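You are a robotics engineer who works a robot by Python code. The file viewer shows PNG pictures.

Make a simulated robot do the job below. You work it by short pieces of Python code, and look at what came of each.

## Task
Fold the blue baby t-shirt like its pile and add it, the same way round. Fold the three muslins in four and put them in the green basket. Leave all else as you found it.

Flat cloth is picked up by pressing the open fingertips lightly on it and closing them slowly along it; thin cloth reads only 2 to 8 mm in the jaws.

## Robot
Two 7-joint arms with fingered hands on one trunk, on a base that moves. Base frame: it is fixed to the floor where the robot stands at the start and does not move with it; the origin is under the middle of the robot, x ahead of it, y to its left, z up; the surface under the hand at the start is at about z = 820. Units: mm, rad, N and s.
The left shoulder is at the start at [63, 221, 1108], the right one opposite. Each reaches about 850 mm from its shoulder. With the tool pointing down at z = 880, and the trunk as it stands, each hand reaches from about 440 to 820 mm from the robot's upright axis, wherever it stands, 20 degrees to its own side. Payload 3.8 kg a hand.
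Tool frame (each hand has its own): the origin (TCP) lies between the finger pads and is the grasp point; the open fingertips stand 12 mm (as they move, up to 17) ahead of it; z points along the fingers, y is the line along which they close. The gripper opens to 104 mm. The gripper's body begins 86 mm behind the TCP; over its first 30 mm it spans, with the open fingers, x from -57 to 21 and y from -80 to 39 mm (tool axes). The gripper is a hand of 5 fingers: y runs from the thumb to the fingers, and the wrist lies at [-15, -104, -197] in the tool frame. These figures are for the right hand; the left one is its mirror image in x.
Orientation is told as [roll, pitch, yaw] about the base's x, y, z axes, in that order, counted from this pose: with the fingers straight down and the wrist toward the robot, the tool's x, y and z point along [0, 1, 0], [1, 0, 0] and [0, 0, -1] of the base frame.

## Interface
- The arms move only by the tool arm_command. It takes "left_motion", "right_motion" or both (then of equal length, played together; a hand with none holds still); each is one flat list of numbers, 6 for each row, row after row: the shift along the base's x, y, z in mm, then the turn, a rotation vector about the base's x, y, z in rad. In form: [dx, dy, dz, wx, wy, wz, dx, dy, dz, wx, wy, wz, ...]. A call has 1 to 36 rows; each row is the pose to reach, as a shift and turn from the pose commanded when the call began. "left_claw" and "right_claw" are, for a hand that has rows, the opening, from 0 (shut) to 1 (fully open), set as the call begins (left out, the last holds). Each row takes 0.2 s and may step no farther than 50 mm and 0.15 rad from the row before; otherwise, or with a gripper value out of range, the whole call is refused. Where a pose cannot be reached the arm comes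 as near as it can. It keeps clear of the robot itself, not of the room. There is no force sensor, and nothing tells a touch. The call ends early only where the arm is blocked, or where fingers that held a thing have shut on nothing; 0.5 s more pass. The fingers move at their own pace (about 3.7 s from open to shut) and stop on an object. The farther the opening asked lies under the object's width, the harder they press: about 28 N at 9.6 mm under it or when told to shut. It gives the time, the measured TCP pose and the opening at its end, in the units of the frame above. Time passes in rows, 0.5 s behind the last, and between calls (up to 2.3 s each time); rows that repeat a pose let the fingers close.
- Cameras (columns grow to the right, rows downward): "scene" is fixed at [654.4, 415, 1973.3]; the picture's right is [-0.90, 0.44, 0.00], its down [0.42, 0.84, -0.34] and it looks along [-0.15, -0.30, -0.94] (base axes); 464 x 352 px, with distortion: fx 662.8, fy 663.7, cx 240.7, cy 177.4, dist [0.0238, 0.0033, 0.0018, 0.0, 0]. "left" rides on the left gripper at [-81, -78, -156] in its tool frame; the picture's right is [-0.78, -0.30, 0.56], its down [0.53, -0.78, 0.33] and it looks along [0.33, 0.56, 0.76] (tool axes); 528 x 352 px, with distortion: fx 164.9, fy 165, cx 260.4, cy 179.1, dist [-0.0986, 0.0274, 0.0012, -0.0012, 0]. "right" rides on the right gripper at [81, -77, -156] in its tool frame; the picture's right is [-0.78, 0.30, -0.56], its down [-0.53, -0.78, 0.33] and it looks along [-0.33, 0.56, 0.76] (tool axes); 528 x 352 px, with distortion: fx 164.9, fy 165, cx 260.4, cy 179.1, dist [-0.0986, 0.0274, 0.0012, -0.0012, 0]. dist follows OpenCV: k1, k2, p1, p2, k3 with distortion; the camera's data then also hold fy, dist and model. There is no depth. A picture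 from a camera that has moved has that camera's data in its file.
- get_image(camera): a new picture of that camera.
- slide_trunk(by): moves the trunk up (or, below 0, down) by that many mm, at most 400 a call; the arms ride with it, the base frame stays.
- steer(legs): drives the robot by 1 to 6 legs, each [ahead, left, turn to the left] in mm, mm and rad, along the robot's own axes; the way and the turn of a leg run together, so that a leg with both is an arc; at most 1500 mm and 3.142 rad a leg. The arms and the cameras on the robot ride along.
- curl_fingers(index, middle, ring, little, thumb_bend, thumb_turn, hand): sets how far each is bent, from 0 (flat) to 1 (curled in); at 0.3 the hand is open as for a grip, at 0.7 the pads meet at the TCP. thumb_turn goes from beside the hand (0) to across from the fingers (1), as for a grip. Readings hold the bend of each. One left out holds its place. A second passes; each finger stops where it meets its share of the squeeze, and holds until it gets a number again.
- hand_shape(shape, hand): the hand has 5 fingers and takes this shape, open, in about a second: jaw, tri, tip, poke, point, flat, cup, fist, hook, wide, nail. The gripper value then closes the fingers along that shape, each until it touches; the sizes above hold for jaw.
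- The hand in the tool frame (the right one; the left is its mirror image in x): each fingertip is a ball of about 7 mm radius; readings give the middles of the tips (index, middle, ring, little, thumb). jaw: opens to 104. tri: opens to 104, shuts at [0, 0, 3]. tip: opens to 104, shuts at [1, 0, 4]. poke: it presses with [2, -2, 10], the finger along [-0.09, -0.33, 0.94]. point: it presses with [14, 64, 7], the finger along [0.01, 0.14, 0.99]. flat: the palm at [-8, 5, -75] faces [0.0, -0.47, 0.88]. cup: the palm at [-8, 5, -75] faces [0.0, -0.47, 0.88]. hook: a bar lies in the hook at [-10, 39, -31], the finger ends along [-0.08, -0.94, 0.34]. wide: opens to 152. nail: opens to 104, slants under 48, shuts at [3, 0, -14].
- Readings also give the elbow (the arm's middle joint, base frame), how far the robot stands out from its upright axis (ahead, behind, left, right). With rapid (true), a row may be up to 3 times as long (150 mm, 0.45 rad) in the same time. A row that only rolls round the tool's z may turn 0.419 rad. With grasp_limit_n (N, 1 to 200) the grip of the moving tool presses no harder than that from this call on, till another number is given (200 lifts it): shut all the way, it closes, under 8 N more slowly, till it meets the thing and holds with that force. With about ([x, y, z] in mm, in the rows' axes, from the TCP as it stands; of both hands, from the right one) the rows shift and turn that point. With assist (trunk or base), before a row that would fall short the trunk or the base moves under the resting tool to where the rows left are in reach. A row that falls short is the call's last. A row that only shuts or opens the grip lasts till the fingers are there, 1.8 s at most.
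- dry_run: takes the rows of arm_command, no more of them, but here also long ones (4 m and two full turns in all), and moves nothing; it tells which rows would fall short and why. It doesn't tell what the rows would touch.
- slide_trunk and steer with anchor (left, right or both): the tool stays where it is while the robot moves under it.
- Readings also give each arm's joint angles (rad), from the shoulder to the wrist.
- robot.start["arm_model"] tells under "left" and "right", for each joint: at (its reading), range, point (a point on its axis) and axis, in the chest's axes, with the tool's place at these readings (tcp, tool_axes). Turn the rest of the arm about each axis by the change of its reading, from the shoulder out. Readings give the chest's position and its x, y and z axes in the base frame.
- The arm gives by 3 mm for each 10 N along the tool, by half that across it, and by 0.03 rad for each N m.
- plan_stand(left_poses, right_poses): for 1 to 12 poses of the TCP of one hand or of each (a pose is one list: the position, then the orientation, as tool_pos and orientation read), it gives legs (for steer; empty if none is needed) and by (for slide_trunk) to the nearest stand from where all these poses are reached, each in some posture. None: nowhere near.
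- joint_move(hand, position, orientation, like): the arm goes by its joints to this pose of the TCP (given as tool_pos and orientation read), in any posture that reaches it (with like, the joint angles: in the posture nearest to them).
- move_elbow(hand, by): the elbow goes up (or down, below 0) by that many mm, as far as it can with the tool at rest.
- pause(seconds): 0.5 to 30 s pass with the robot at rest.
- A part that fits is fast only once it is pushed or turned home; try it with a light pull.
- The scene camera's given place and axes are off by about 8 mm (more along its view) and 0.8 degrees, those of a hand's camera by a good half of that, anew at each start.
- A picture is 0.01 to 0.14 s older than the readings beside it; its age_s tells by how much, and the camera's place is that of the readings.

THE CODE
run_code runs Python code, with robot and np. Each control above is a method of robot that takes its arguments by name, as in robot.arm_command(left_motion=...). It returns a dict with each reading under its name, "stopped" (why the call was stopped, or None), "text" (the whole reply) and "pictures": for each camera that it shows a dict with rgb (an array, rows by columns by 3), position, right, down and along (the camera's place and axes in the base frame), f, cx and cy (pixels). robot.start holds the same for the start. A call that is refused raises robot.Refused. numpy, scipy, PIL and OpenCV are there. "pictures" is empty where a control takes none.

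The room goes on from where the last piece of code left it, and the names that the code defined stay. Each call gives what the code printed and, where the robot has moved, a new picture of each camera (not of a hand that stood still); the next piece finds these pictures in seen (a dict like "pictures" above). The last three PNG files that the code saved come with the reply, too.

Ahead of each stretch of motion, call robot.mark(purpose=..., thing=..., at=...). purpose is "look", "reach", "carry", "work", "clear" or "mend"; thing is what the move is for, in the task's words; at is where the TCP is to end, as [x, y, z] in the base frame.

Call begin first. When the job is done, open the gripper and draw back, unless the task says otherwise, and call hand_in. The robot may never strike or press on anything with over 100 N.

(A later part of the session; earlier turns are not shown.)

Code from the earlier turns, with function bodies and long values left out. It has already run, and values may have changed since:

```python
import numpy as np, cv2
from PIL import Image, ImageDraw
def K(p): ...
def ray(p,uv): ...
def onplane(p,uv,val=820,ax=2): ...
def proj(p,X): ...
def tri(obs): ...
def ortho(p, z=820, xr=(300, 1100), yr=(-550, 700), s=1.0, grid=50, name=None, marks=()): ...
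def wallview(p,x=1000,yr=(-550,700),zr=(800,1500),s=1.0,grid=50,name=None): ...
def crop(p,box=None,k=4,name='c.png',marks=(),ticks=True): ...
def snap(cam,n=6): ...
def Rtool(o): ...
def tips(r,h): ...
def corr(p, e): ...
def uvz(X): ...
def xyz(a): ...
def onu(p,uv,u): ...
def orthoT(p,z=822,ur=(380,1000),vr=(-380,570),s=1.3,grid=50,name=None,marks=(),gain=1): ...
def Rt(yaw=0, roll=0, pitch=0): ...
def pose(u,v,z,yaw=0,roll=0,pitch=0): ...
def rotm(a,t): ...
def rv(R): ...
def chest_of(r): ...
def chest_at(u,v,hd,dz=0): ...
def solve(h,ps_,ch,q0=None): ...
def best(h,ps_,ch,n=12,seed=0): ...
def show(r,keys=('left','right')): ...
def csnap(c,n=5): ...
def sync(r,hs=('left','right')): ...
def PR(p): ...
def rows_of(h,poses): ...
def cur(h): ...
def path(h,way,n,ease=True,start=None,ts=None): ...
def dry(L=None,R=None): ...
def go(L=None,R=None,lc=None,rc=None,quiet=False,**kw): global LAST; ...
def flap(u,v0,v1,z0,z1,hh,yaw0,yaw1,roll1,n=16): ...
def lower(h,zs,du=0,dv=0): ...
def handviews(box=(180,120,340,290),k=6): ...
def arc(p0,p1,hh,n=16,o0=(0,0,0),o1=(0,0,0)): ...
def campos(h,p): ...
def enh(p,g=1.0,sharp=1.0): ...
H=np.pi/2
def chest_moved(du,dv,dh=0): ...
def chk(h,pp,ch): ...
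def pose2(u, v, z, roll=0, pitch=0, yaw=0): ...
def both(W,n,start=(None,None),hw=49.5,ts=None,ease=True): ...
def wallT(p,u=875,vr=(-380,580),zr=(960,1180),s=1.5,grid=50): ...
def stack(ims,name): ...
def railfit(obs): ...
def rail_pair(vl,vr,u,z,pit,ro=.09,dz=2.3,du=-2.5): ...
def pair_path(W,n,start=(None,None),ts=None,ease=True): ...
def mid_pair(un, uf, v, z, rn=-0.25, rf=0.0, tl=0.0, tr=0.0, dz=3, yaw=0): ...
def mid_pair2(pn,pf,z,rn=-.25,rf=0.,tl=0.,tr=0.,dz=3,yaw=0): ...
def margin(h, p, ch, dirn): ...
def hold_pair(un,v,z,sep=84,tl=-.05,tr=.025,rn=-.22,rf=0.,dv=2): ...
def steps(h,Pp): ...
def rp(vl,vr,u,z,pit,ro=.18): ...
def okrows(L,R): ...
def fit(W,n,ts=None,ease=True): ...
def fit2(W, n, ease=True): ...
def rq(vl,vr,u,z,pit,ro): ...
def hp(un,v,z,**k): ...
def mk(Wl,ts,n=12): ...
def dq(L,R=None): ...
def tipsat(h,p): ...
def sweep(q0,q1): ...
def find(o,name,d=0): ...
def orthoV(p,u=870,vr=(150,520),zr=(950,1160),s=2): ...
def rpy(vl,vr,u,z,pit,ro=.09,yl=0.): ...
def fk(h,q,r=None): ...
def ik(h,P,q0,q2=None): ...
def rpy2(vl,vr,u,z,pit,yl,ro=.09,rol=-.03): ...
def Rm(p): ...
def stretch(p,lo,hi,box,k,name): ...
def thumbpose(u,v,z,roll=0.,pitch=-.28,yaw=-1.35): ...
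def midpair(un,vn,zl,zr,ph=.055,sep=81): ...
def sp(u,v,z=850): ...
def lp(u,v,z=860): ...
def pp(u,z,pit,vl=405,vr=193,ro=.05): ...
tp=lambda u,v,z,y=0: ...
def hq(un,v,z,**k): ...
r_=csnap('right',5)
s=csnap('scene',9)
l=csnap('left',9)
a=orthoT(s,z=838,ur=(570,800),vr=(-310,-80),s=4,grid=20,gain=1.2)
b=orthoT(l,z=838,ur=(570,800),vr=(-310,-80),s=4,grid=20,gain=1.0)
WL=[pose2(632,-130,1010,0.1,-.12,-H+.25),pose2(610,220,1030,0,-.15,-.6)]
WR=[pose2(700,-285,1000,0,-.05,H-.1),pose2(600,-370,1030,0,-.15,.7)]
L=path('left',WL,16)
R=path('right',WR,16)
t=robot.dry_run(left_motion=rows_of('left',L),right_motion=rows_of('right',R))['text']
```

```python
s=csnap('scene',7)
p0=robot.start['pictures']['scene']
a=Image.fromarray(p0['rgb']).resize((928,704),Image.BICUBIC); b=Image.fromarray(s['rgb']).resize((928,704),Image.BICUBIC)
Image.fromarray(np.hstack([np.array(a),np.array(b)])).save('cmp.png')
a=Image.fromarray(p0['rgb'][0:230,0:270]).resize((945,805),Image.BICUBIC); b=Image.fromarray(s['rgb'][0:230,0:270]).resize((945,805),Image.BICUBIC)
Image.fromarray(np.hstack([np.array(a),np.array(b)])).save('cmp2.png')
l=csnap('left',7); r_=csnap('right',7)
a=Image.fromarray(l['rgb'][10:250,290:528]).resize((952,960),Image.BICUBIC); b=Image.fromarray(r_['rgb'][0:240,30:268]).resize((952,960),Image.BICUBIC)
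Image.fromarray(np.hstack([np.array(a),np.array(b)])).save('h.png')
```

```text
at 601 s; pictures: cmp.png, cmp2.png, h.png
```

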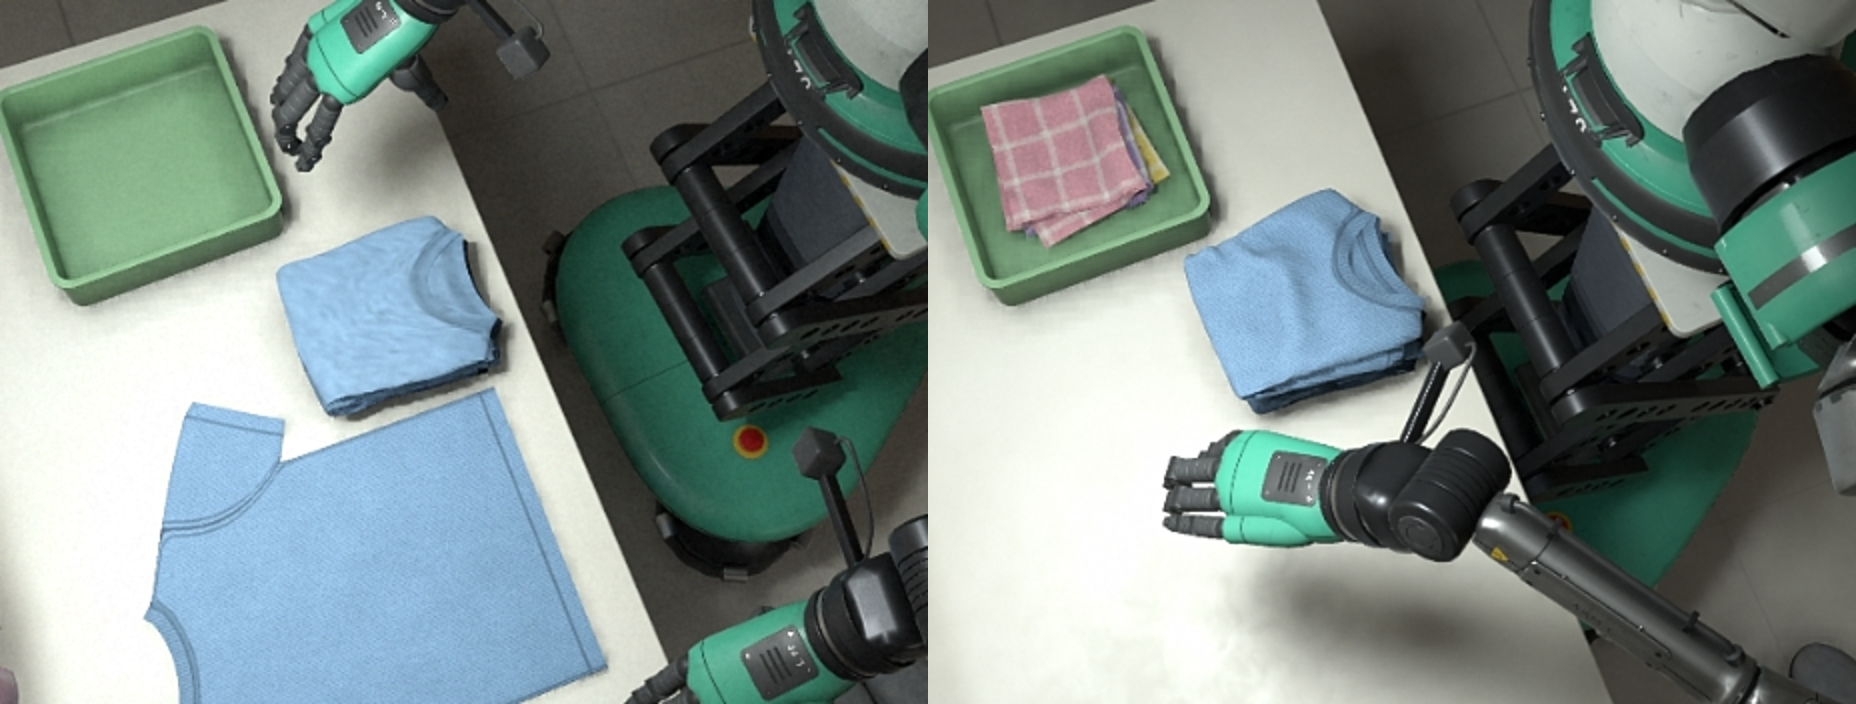

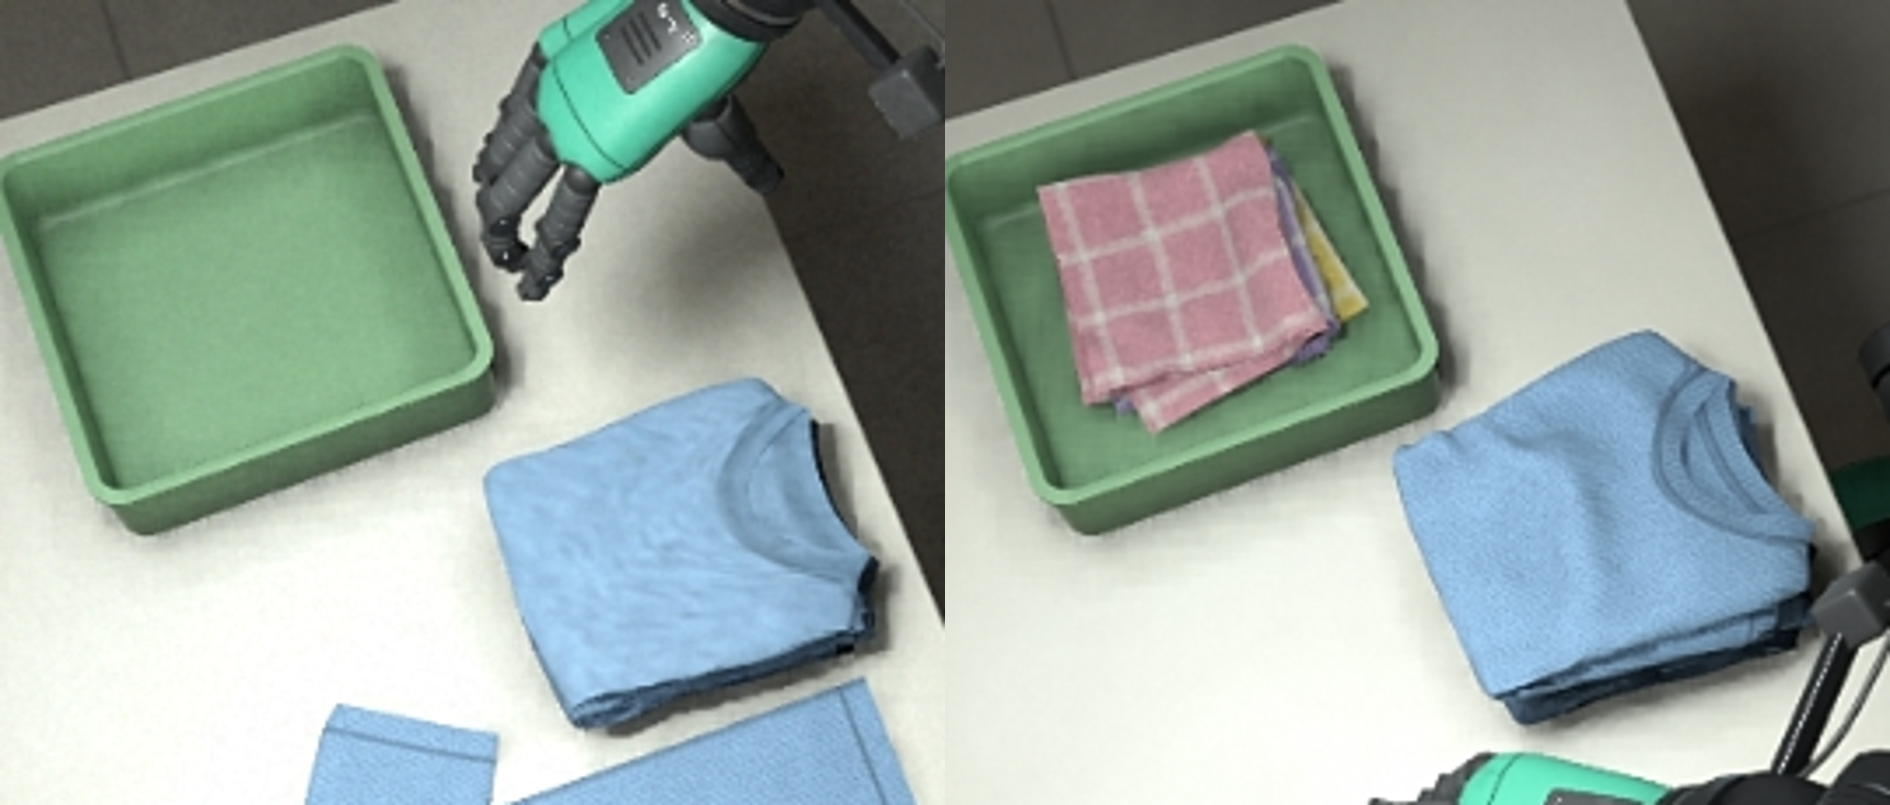

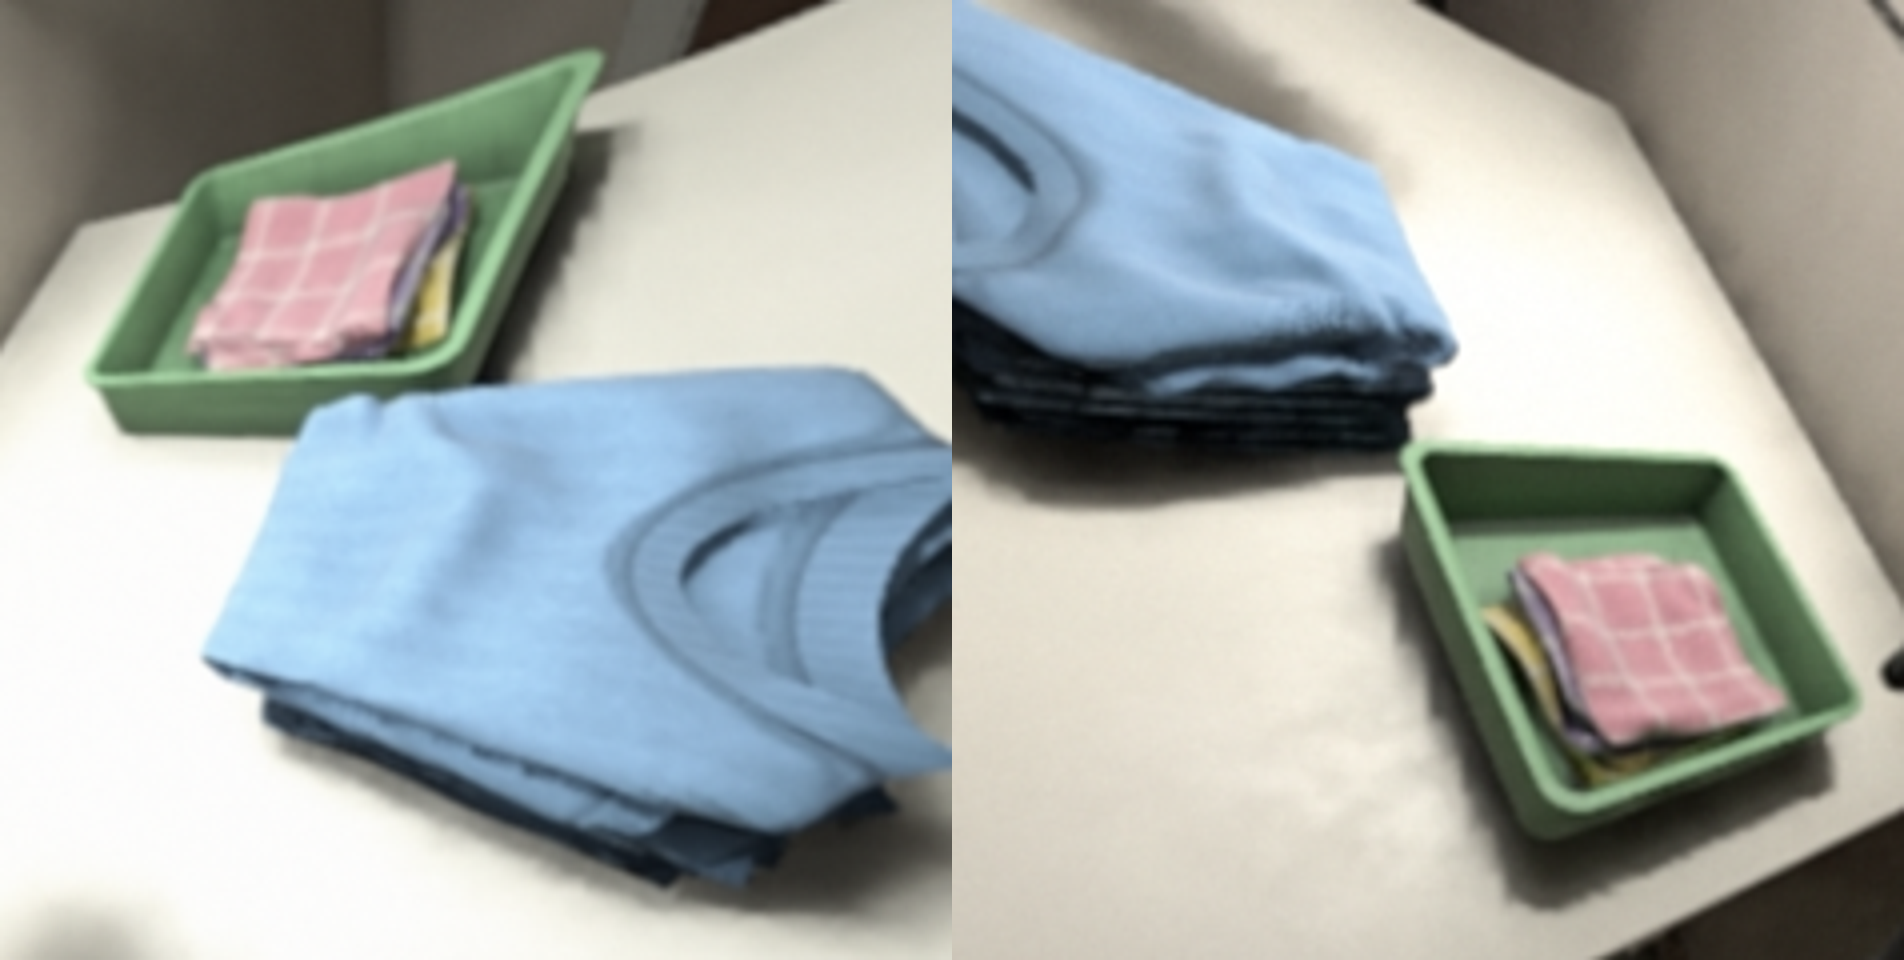

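Request:
hand_in()

```text
Handed in.
```

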